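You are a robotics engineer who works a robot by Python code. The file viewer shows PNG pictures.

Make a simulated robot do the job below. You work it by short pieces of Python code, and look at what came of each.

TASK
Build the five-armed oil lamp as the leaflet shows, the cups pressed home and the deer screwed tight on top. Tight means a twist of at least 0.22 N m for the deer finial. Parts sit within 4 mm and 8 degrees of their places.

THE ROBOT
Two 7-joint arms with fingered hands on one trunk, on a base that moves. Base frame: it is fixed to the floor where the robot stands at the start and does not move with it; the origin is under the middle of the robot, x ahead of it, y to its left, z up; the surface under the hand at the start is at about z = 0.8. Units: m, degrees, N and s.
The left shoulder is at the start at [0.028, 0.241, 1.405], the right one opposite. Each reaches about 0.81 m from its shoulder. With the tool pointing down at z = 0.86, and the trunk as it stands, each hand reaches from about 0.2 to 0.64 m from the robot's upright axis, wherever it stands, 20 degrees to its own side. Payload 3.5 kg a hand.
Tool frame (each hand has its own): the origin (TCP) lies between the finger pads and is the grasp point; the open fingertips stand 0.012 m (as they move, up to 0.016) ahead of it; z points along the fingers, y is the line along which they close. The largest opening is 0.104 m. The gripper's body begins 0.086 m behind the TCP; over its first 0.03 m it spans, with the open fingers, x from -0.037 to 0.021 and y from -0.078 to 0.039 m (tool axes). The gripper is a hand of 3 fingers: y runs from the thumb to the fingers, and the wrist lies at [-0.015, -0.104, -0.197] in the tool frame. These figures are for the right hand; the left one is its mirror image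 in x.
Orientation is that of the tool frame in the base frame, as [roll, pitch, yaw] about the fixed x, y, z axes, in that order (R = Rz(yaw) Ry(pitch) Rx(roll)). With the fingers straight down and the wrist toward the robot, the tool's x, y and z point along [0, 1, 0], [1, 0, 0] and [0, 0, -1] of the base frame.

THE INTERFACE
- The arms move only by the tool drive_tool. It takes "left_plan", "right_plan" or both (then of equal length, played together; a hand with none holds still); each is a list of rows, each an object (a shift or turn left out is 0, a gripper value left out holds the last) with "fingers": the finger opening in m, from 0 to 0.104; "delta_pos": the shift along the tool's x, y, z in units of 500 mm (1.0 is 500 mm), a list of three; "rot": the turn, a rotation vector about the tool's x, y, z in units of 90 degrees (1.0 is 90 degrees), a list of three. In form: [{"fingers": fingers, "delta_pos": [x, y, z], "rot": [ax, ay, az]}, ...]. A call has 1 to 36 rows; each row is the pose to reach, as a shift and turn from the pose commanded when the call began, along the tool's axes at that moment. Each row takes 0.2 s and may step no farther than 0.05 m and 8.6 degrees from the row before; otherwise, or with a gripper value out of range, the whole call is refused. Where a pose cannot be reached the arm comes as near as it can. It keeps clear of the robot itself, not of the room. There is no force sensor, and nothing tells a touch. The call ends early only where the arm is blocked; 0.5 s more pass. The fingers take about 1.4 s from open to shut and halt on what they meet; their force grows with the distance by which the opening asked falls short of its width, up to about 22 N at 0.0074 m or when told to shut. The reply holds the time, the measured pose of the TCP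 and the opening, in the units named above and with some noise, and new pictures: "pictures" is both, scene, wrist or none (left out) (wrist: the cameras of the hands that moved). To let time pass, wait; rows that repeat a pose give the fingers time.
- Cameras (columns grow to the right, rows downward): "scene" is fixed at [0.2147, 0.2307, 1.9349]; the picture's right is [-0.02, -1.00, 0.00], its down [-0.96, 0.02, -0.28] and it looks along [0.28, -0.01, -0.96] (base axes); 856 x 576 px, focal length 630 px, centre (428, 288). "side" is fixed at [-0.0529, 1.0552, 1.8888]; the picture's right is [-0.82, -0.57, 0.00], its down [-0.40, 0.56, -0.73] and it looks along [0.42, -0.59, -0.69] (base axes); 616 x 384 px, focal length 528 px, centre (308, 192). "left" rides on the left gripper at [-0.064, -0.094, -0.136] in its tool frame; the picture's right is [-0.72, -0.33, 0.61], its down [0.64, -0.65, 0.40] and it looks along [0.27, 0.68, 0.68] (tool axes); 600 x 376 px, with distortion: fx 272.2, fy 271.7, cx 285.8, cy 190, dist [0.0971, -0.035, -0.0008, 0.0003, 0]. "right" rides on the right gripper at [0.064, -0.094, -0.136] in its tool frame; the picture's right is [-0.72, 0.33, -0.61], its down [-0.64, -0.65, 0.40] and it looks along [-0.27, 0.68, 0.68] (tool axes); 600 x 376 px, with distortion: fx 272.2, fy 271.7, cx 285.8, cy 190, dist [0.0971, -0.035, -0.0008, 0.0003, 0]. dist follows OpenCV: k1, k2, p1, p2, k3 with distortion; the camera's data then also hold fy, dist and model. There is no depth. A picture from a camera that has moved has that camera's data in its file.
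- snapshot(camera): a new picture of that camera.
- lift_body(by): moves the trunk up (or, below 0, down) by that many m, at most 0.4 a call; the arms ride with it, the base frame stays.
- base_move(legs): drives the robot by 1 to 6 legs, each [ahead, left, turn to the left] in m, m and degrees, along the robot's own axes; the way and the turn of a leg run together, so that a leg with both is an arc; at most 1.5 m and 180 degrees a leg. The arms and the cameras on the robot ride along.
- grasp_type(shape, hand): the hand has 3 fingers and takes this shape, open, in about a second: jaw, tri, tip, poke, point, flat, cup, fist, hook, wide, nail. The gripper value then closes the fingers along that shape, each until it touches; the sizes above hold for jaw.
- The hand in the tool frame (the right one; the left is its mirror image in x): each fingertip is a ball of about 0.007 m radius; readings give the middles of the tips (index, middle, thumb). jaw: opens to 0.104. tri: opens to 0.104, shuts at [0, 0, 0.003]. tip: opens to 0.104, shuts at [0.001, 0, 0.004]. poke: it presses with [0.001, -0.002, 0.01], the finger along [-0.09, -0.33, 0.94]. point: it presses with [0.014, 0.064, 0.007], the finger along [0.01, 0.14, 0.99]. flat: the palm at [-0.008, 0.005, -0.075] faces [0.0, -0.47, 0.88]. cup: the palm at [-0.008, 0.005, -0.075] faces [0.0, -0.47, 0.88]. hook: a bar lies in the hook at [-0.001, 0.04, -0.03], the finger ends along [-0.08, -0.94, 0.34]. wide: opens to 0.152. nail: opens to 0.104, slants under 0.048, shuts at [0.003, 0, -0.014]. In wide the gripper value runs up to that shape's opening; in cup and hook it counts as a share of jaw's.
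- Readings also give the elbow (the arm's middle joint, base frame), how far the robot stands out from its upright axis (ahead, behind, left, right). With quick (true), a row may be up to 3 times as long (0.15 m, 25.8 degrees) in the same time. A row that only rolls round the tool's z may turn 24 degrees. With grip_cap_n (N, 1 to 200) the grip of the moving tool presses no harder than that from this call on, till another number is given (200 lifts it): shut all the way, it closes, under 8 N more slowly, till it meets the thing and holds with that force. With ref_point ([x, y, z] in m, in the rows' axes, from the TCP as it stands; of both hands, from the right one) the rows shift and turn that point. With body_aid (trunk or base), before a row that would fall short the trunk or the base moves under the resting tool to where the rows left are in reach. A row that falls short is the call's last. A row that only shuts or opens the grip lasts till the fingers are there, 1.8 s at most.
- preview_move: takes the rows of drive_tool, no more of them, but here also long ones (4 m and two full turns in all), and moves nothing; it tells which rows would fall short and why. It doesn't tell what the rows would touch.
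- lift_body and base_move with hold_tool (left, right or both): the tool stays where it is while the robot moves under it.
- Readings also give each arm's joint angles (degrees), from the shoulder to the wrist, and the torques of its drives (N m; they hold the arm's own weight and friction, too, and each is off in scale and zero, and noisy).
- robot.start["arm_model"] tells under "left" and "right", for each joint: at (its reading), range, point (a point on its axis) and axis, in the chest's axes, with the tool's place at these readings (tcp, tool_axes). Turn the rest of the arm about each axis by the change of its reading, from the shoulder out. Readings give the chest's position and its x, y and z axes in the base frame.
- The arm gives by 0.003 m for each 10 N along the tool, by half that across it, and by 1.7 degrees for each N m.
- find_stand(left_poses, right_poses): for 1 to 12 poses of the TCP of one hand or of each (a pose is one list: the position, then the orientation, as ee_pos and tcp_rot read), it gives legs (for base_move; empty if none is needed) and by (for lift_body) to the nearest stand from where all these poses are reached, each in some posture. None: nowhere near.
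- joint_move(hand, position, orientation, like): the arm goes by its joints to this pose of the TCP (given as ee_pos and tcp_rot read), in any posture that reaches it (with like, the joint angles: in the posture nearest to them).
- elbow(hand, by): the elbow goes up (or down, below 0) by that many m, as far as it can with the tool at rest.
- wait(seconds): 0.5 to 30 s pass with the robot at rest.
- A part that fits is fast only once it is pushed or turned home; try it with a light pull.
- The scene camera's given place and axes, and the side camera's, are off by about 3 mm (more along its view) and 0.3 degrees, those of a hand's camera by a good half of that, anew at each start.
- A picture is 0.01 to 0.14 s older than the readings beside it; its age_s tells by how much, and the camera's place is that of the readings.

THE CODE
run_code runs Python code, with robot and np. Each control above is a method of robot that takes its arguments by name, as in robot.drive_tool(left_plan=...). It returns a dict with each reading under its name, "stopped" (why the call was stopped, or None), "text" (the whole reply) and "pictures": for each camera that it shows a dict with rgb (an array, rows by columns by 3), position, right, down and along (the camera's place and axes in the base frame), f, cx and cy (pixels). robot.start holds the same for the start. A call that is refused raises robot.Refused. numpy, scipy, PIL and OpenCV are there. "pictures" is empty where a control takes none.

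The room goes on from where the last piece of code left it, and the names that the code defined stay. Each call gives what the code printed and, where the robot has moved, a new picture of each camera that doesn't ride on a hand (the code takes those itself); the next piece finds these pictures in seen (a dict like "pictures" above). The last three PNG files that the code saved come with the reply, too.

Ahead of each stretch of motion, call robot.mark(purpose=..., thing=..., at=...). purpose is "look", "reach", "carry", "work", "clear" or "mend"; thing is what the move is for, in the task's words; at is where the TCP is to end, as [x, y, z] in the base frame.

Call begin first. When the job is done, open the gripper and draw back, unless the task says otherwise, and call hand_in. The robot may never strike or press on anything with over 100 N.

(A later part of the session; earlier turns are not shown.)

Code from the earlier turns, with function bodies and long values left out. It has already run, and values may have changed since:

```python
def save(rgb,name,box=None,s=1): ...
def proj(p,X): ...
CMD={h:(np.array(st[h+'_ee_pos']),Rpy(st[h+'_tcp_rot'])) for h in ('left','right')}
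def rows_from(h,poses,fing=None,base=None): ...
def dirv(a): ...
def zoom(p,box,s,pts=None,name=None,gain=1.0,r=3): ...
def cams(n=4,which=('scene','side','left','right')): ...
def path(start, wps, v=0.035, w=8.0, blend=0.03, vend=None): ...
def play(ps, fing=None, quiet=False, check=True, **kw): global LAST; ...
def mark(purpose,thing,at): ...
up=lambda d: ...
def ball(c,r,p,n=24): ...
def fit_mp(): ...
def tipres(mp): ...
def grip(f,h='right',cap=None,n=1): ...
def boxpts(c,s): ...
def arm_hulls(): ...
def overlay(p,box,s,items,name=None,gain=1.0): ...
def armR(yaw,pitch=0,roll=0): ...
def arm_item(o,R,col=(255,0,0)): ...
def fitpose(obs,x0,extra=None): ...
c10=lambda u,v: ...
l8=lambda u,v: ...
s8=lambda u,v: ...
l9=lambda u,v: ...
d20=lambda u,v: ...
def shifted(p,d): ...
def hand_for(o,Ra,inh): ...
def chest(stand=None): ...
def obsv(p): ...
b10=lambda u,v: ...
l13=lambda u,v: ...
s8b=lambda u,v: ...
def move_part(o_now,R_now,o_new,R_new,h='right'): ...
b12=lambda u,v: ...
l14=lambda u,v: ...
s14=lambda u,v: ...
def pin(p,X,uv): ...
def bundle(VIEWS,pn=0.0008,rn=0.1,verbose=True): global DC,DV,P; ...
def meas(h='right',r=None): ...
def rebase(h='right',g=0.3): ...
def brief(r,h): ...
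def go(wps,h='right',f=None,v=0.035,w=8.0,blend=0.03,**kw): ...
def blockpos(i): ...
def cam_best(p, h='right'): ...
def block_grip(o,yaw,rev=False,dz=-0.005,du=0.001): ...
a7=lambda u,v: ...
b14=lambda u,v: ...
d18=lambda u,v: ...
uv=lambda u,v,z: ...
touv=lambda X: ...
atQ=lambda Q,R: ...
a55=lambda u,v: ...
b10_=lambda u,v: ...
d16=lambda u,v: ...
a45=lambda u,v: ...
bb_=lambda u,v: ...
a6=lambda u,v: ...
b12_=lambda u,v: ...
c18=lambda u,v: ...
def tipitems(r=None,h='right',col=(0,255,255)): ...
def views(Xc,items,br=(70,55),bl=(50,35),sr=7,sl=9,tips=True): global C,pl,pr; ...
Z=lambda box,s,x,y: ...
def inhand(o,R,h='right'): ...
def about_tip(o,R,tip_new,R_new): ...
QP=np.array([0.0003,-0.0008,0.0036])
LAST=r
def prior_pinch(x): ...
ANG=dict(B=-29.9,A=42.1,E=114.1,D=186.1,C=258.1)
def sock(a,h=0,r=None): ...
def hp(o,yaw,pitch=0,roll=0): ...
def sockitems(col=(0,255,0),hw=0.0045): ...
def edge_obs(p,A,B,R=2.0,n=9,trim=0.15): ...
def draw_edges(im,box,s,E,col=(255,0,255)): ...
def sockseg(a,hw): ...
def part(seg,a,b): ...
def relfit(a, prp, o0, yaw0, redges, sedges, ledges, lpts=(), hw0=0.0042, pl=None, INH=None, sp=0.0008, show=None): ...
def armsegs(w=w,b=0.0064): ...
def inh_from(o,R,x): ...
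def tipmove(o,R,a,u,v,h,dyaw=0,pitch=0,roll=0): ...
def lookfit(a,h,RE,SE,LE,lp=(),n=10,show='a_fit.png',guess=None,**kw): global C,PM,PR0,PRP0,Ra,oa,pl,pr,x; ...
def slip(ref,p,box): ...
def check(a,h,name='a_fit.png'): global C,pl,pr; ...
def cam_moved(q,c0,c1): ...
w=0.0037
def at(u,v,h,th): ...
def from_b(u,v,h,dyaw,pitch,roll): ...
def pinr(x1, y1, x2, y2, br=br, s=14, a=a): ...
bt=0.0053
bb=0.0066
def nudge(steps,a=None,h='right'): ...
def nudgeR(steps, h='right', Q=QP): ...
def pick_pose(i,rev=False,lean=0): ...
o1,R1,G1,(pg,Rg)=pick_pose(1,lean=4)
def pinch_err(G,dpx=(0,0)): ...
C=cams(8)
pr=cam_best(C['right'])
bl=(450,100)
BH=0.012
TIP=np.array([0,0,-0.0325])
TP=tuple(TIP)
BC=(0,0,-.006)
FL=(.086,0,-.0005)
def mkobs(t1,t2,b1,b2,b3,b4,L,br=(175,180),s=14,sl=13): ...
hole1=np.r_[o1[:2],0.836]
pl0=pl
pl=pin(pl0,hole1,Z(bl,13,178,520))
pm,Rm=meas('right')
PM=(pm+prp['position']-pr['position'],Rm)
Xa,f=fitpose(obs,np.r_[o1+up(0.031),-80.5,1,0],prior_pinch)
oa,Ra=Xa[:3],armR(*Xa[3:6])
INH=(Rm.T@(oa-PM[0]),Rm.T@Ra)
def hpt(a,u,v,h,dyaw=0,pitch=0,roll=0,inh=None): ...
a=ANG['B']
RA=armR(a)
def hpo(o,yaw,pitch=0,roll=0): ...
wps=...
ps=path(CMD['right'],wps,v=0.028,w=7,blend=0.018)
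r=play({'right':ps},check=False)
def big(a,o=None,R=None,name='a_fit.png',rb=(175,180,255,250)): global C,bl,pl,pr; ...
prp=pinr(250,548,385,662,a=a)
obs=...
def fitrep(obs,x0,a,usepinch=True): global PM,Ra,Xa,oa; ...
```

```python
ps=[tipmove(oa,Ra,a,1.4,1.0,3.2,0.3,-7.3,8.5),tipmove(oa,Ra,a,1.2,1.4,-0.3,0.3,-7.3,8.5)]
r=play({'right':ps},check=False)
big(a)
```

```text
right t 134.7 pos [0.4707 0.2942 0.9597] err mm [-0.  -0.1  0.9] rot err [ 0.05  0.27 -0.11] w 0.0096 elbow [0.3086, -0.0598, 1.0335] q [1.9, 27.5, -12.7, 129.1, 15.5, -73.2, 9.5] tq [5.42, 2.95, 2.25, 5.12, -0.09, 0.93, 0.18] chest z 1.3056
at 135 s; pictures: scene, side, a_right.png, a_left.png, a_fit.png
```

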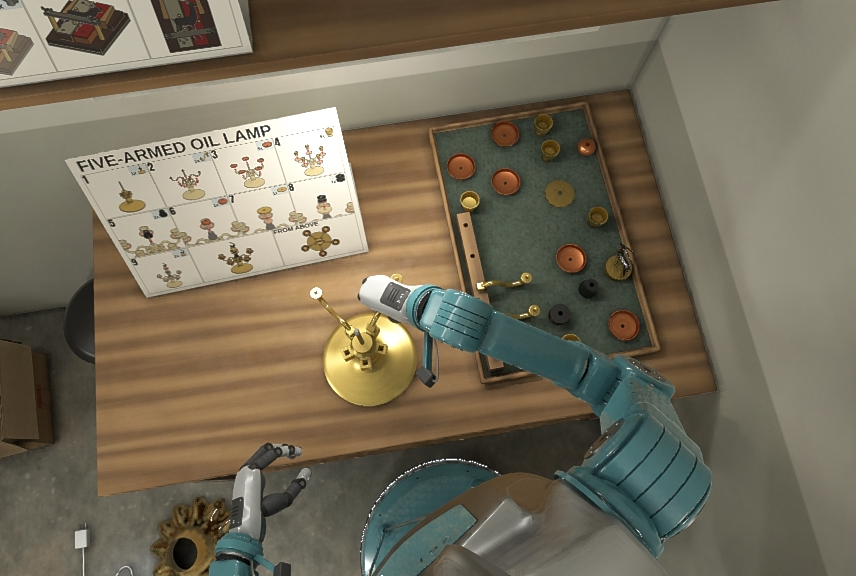

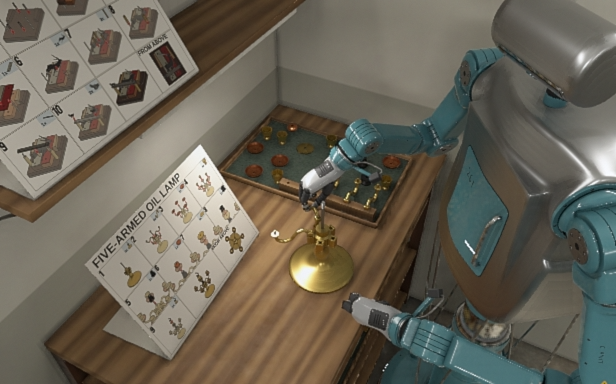

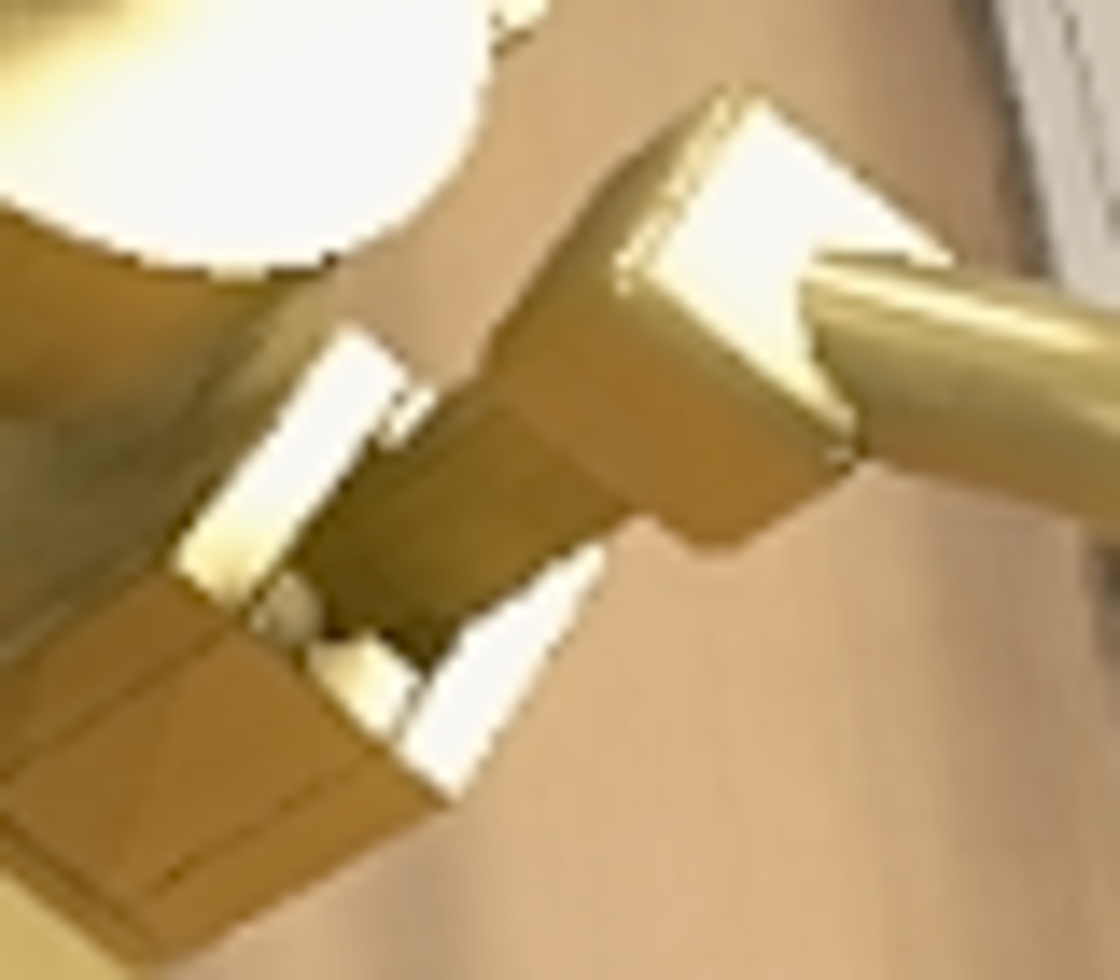

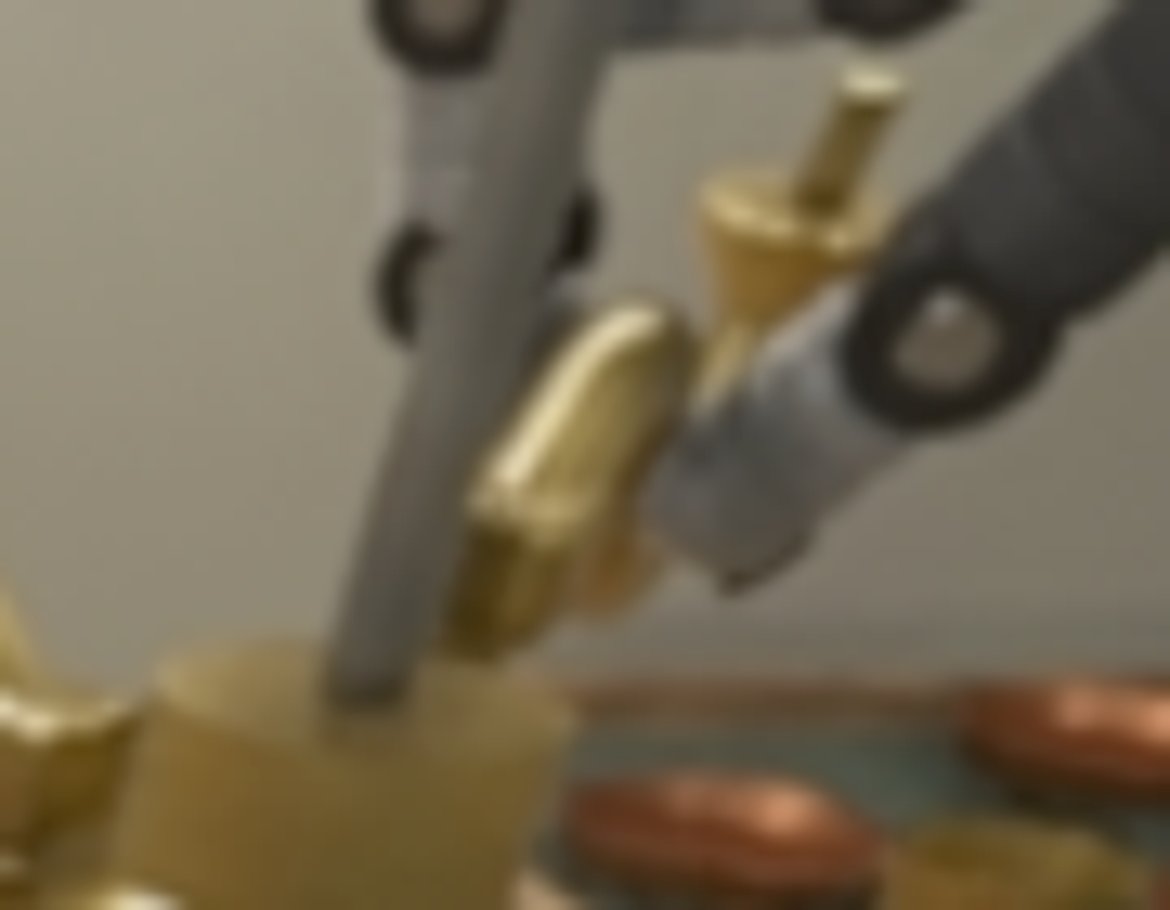

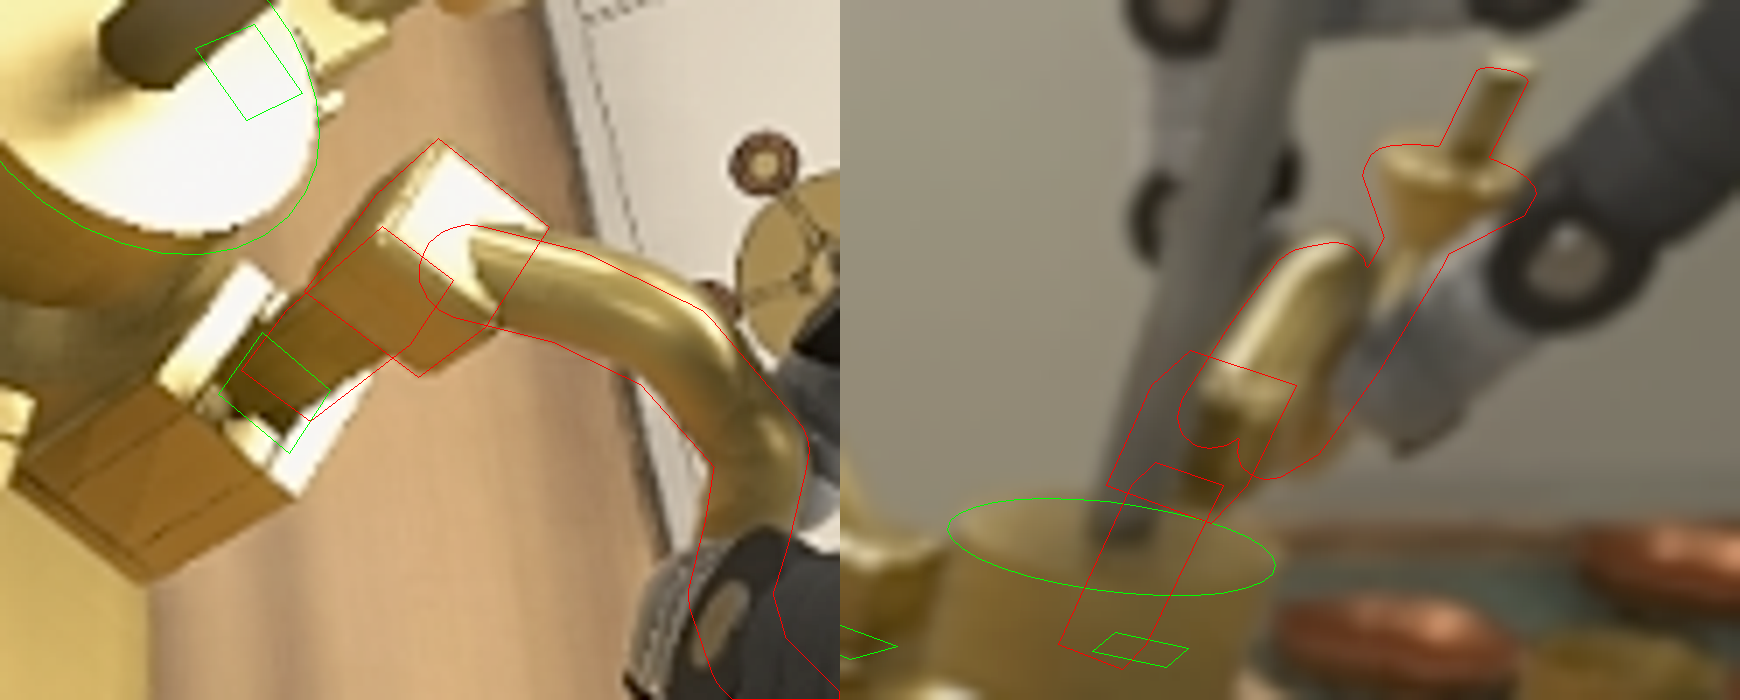

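```python
r=play({'right':nudge([(-0.2,-1.6,-0.3),(-0.5,-2.8,-0.8),(-0.8,-2.8,-2.6)])},check=False)
big(a)
```

```text
right t 135.8 pos [0.4684 0.2912 0.9556] err mm [-0.3 -1.  -0.7] rot err [-0.07  0.32 -0.11] w 0.0096 elbow [0.306, -0.0655, 1.0331] q [0.9, 27.6, -12.7, 129.3, 15.1, -72.6, 9.5] tq [4.93, 3.68, 2.62, 5.17, 0.03, 0.91, 0.17] chest z 1.3056
at 136 s; pictures: scene, side, a_right.png, a_left.png, a_fit.png
```

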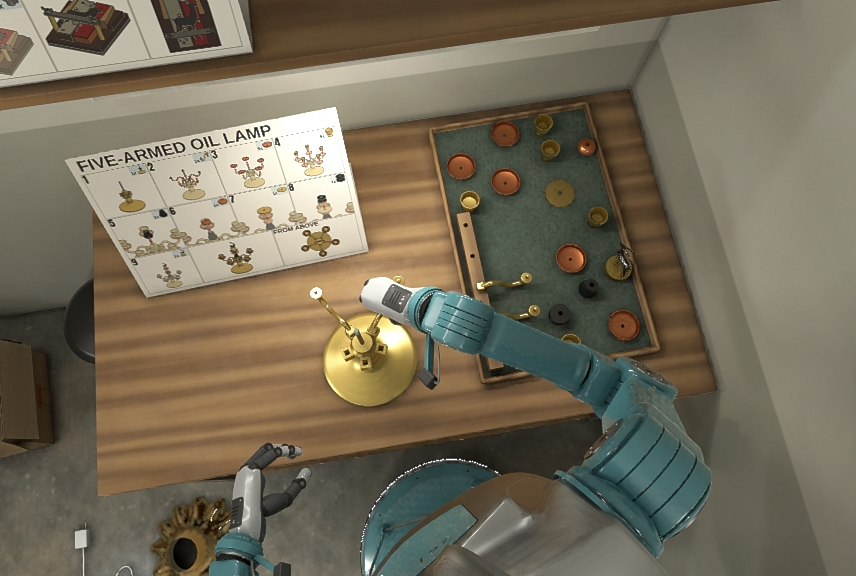

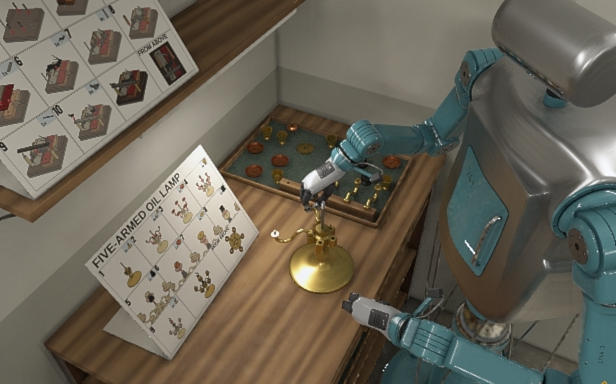

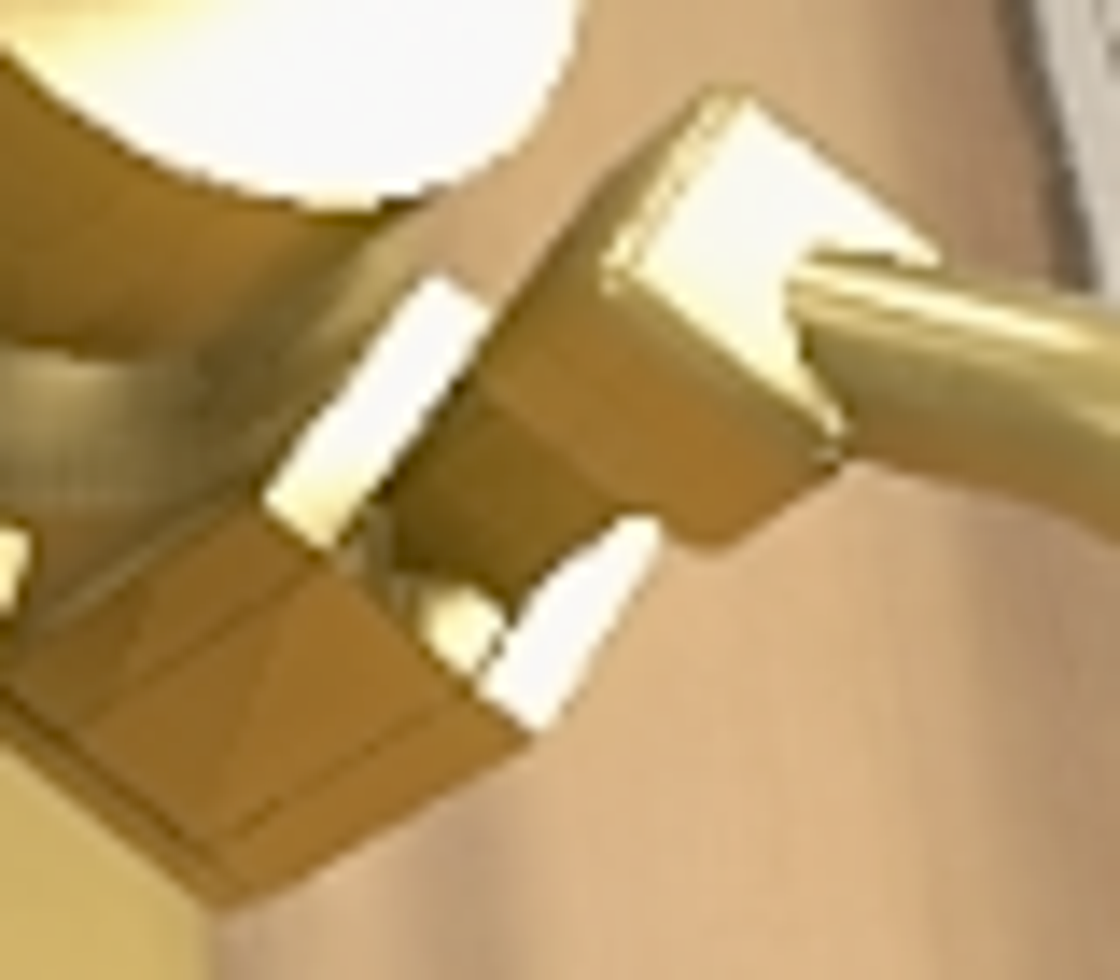

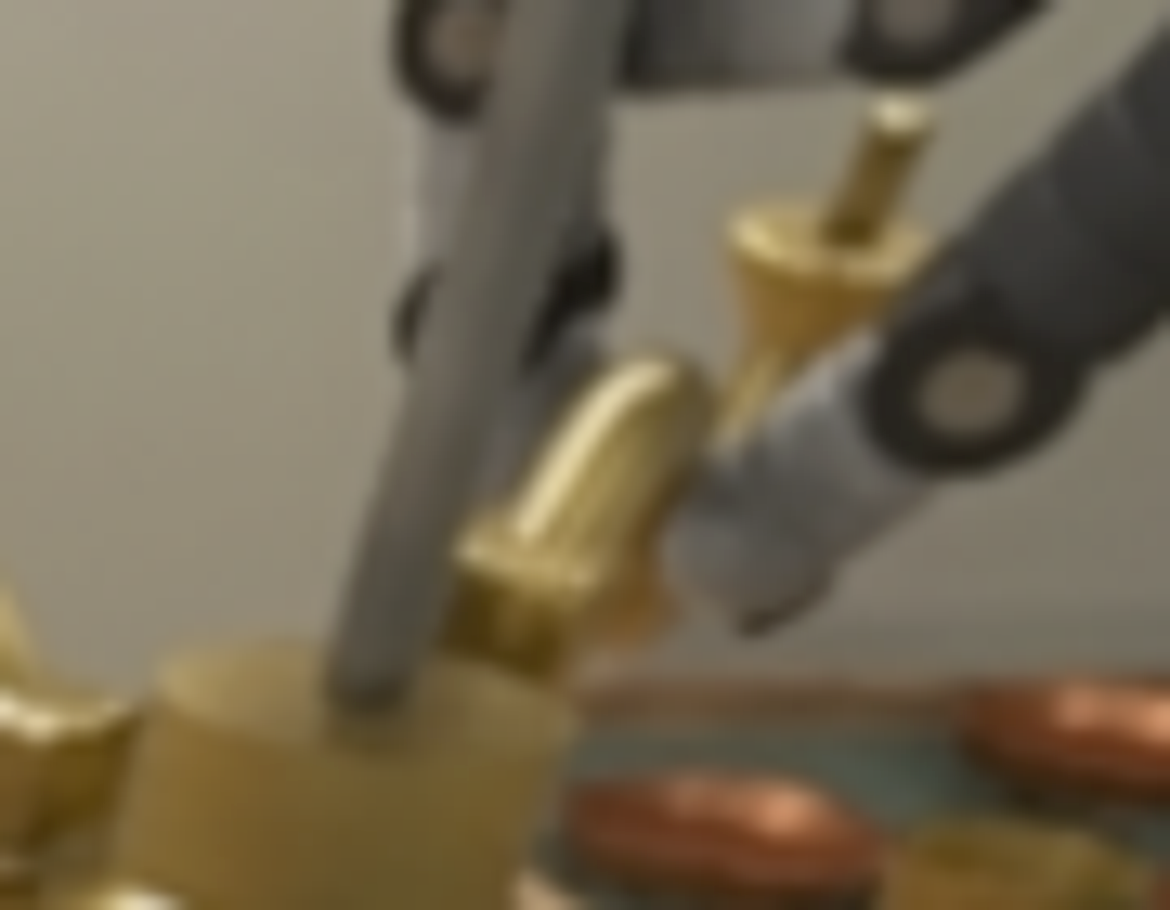

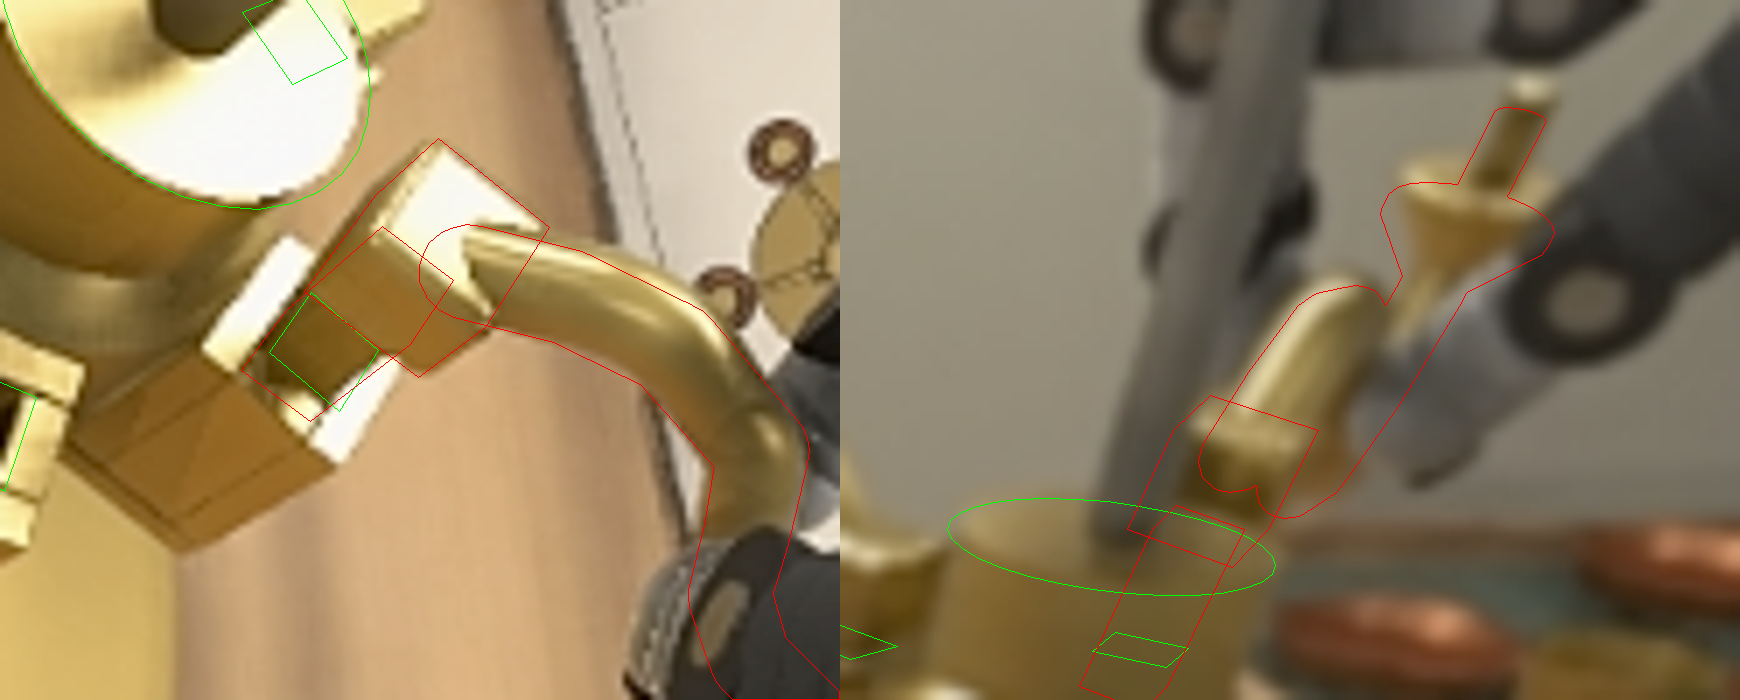

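```python
def seat(a,h0,dyaw,pitch,roll,bias=-6,hend=-21.0,Q=QP):
    R=armR(a+dyaw,pitch,roll); RA=armR(a); o=sock(a)+up(h0/1000)-R@TIP; out=[]
    for hh,s,bs in [(h0-0.4,.72,0),(h0-1.4,.42,0),(h0-3.5,.15,.05),(-10.5,0,.3),(-14.5,0,.6),(-18,0,.9),(hend,0,1)]:
        p,Rh=tipmove(o,R,a,0,0,hh,dyaw*s,-1.5+(pitch+1.5)*s,roll*s); c=p+Rh@Q; dR=RA@armR(0,bias*bs)@RA.T
        out.append((c+dR@(p-c),dR@Rh))
    return out
ps=seat(a,-3.6,0.3,-7.3,8.5)
mark('work','arm (push home)',ps[-1][0])
r=play({'right':ps}); print(r['right_fingertips'])
big(a,sock(a,0.012),armR(a))
```

```text
right t 137.5 pos [0.4732 0.2951 0.9402] err mm [0.6 0.9 4.9] rot err [ 0.29  0.11 -0.03] w 0.0097 elbow [0.3253, -0.0431, 1.0325] q [7.6, 26.5, -16.2, 123.6, 15.8, -80.9, 10.2] tq [5.3, 2.91, 1.88, 3.19, -0.14, 0.24, 0.14] chest z 1.3058 
[[0.0014, 0.0082, 0.0025], [-0.009, -0.0023, -0.0579], [0.0005, -0.0106, 0.0019]]
at 138 s; pictures: scene, side, a_right.png, a_left.png, a_fit.png
```

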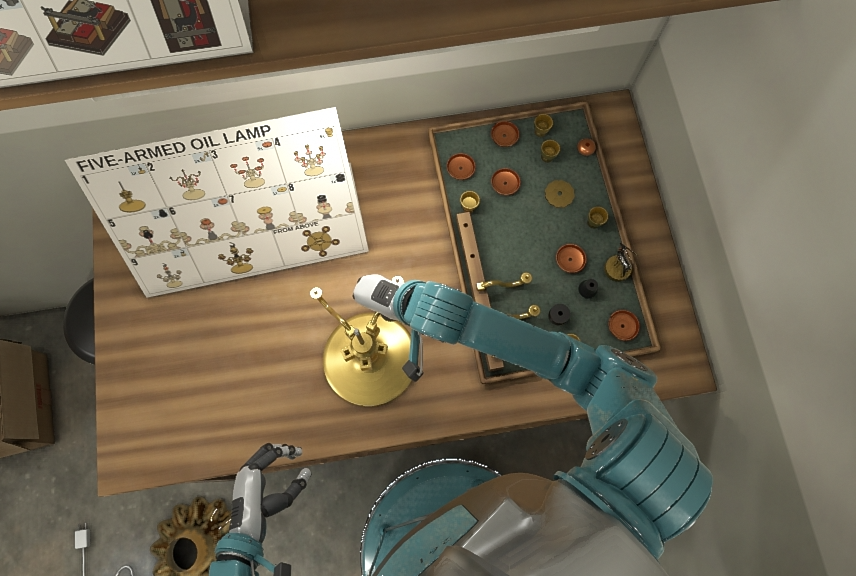

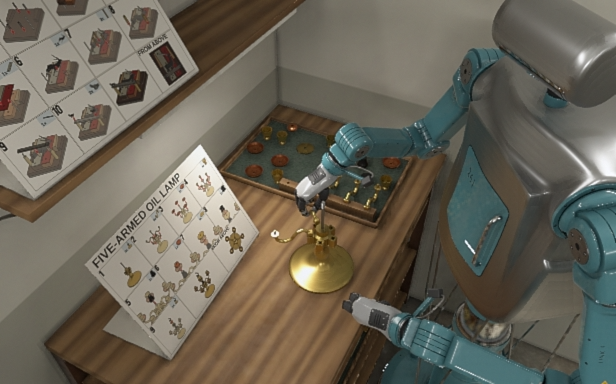

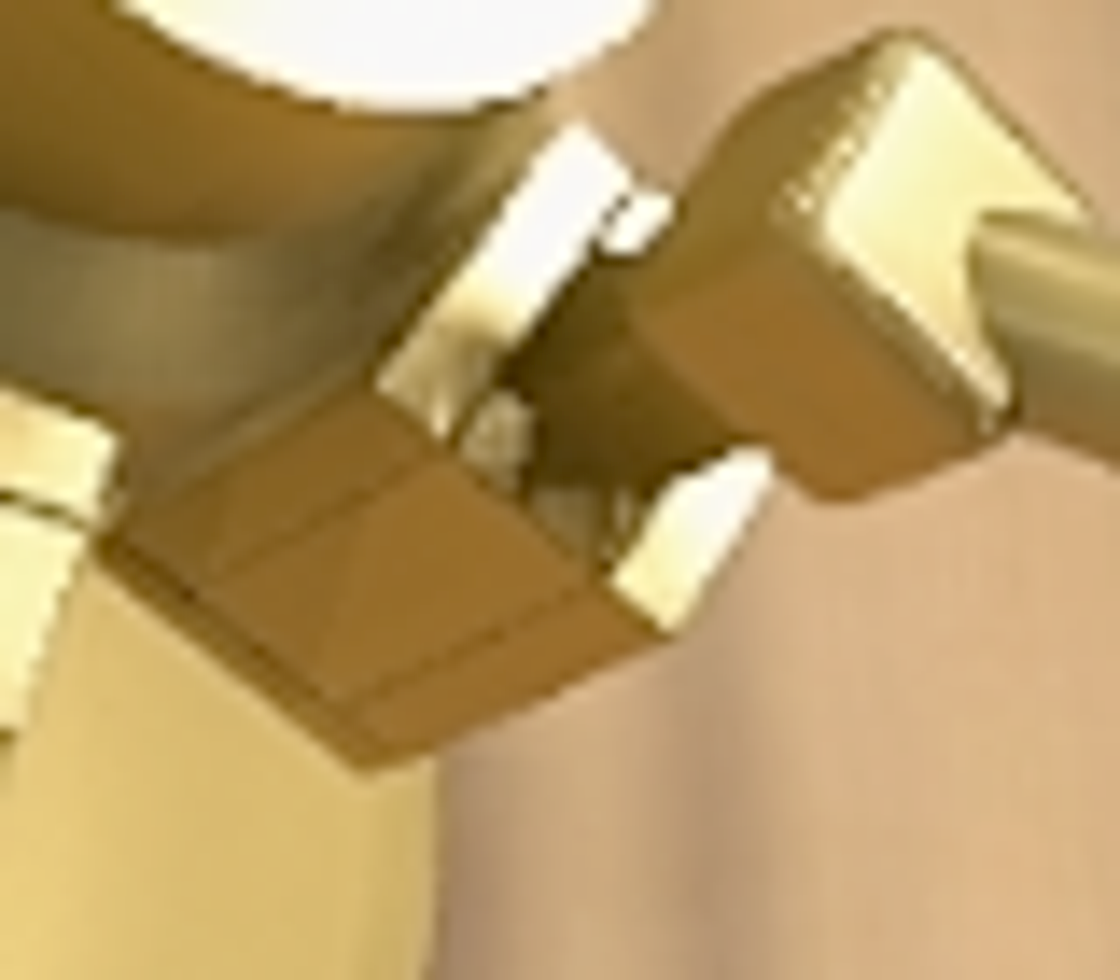

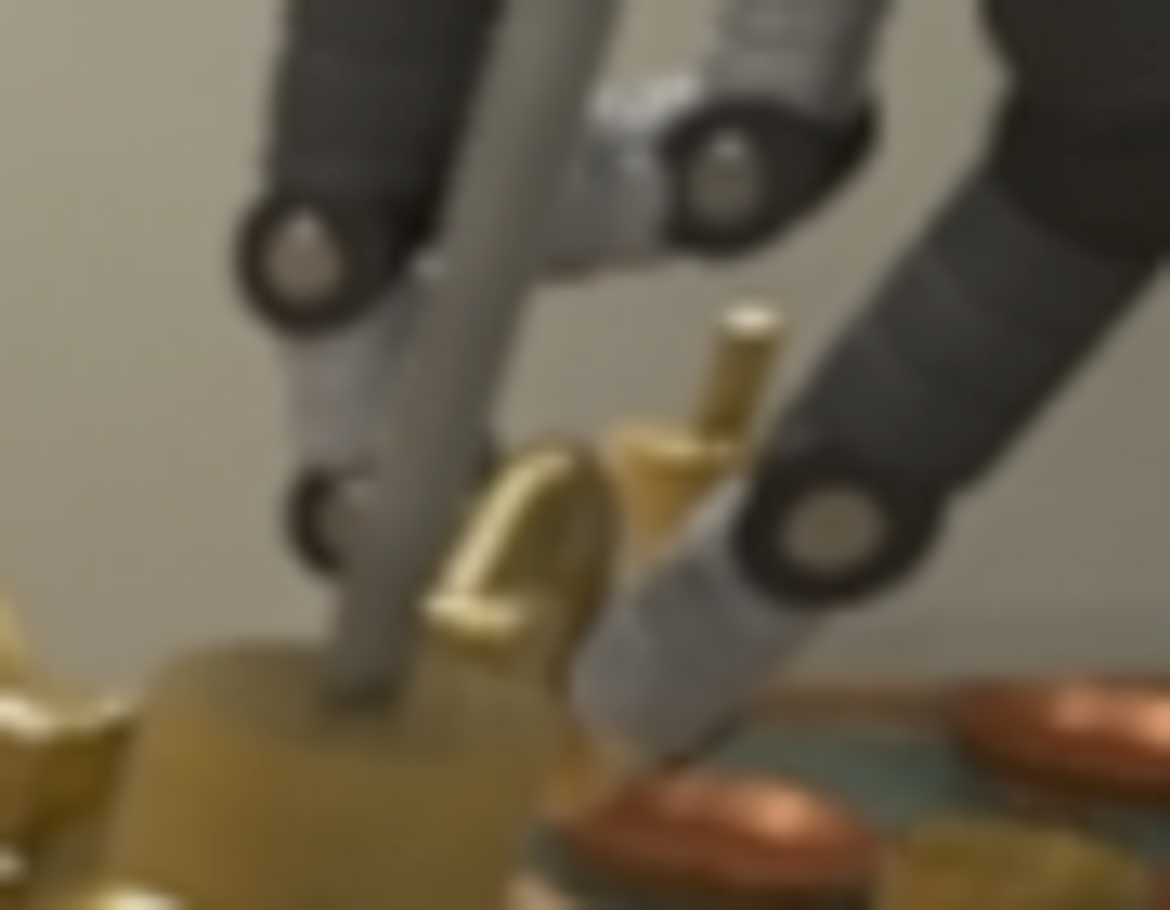

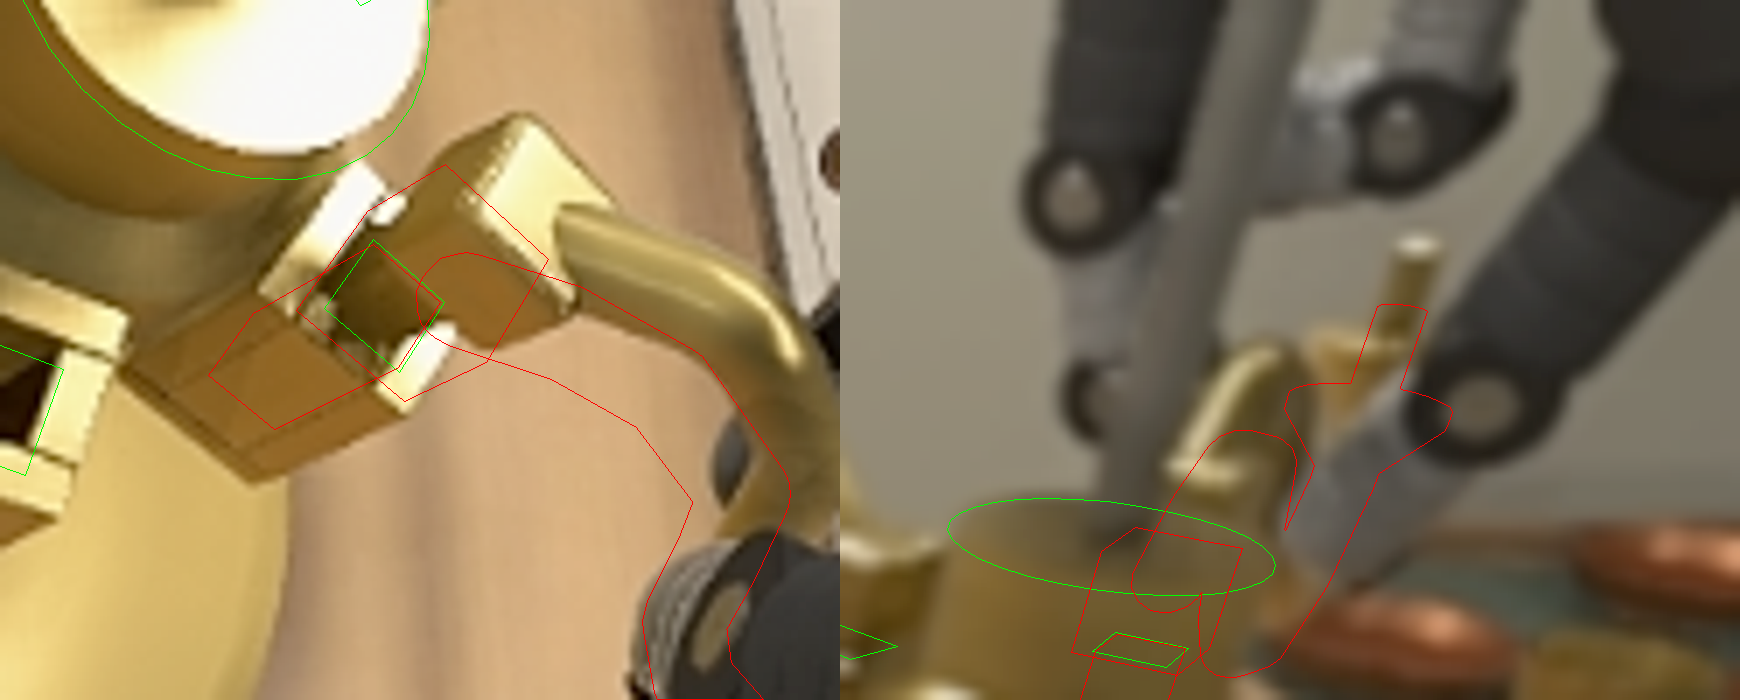

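```python
r=play({'right':nudge([(0,0,4.5),(0,0,9)])},check=False); print(r['right_fingertips'])
big(a,sock(a,0.0325-0.0095),armR(a))
```

```text
right t 138.3 pos [0.4727 0.2933 0.9463] err mm [-0.  -0.9  2. ] rot err [ 0.21  0.15 -0.14] w 0.0096 elbow [0.3267, -0.0349, 1.0352] q [8.1, 26.6, -16.0, 124.4, 16.2, -82.3, 10.3] tq [7.1, 3.79, 2.8, 5.56, 0.02, 0.64, 0.2] chest z 1.3056 
[[0.0014, 0.0082, 0.0025], [-0.009, -0.0023, -0.0579], [0.0005, -0.0106, 0.0019]]
at 138 s; pictures: scene, side, a_right.png, a_left.png, a_fit.png
```

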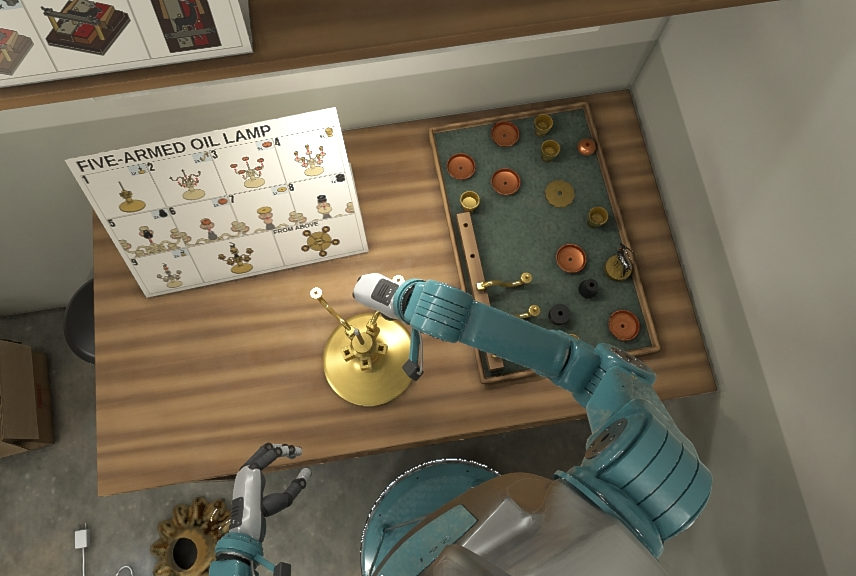

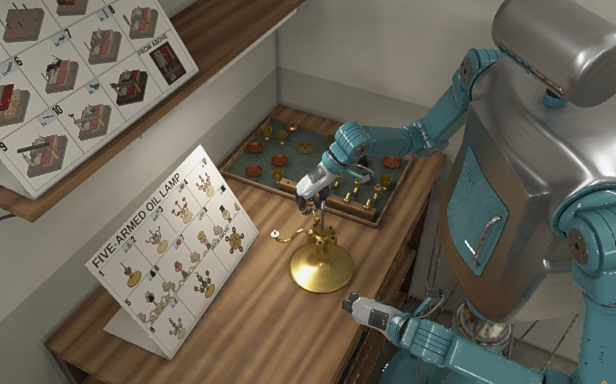

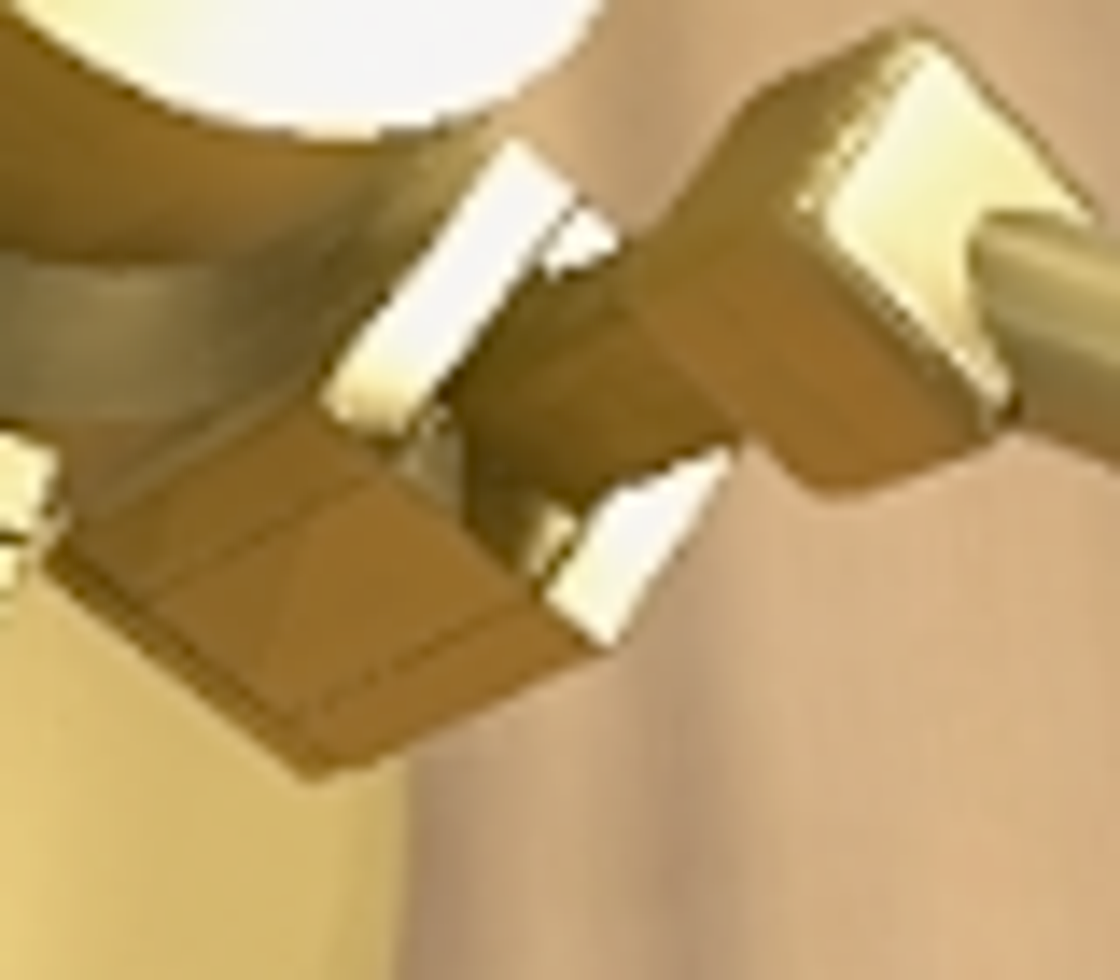

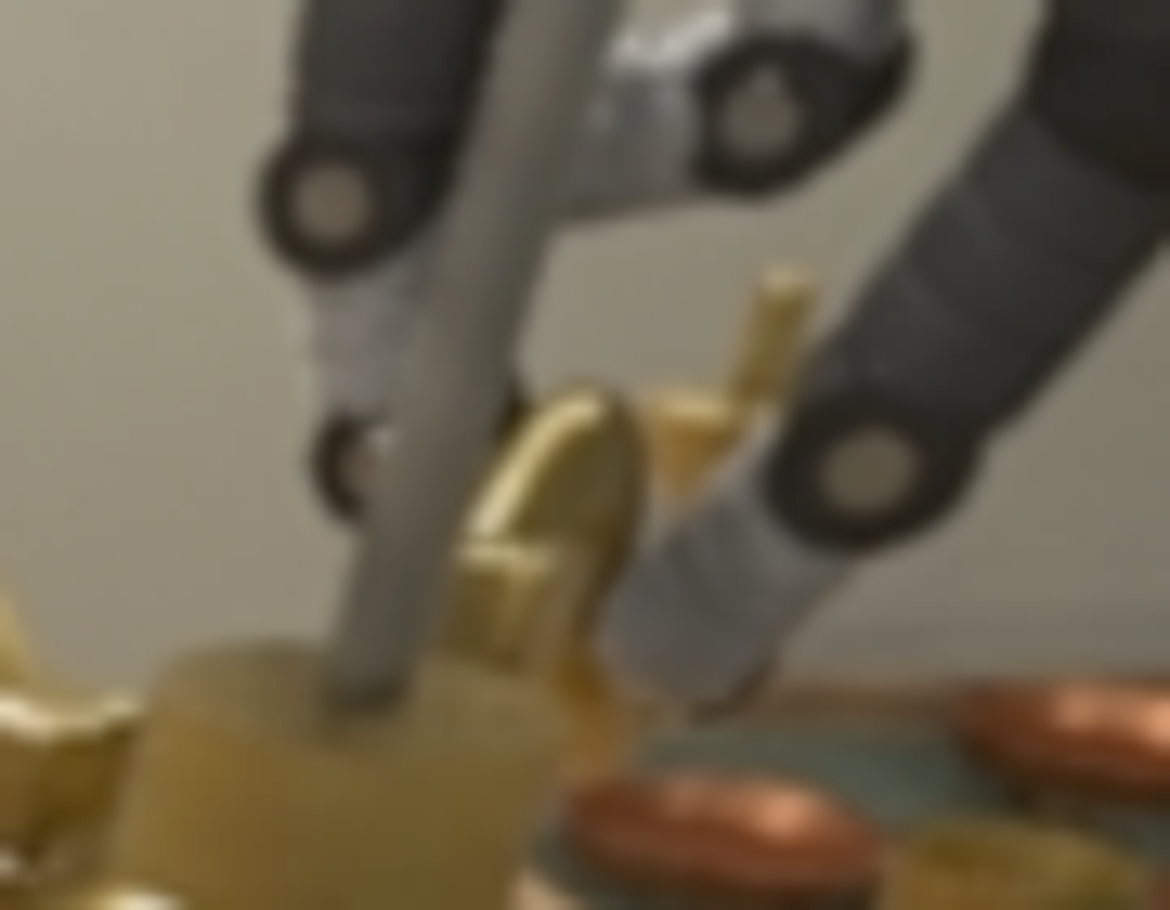

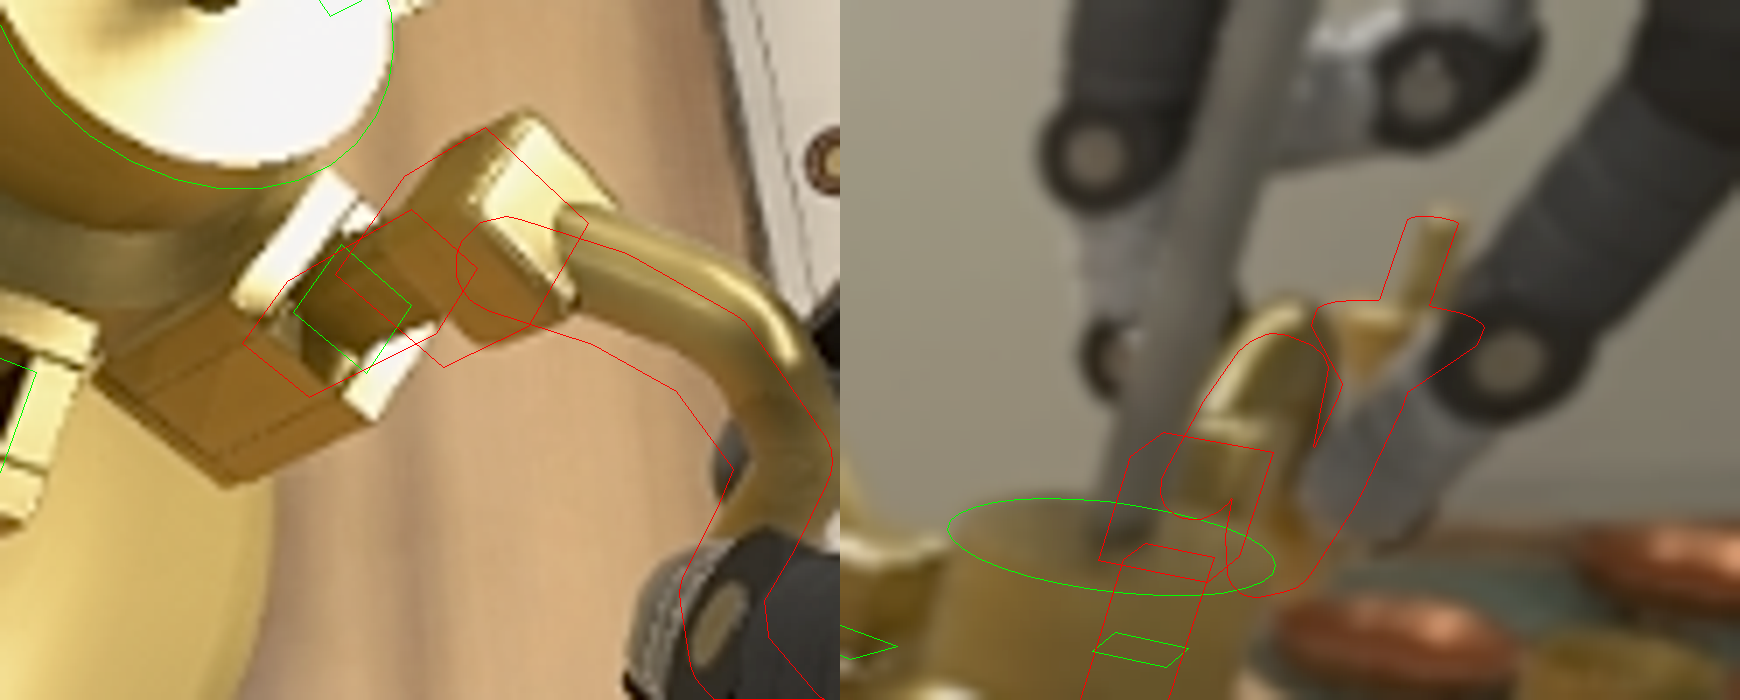

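```python
prp=pin(pr,sock(a)+RA@np.array([0,-.00825,0]),(Z((175,180),14,320,402)+Z((175,180),14,610,648))/2); print(prp['position']-pr['position'])
obs=mkobs(None,None,(805,205),(910,45),(1000,408),(832,500),[(FL,(748,405),.6),((.086,0,.0117),(785,280),.5),((-.006,0,0),(497,555),1.0)])
def ex(x):
    t=armR(a).T@(x[:3]+armR(*x[3:6])@(TIP+up(0.0025))-sock(a)); return np.r_[t[:2]/0.0004,(x[3]-a)/1.5]
Xa,f=fitpose(obs,np.r_[sock(a,0.027),a,3,0],ex); oa,Ra=Xa[:3],armR(*Xa[3:6]); print(f.round(1))
pm,Rm=meas('right'); pm=pm+prp['position']-pr['position']; t=np.array(LAST['right_fingertips'])
print('tip',(RA.T@(oa+Ra@TIP-sock(a))*1000).round(2),(Xa[3:]-[a,0,0]).round(1),'pinch in arm',(Ra.T@(pm+Rm@((t[0]+t[2])/2)-oa)*1000).round(1),'lean',np.degrees(np.arcsin((RA.T@Rm)[0,2])))
it=[arm_item(oa,Ra)]+sockitems(hw=.0042)
save(np.hstack([overlay(prp,(175,166,295,266),7,it,gain=1.2),overlay(pl,(bl[0],bl[1],bl[0]+90,bl[1]+70),10,it,gain=1.2)]),'a_fit.png')
```

```text
[ 0.0006 -0.0014 -0.0002]
[-0.1  2.1  2.6 -1.8 -1.4 -0.7 -1.5  0.1 -0.8 -0.   0.1 -0.4 -1.9 -0.8  0.8 -0.9 -0.3]
tip [ 0.21 -0.4  -4.97] [-0.5  2.9 -0.8] pinch in arm [ 38.   -1.9 -11. ] lean 6.515462874224199
at 138 s; pictures: a_fit.png
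```

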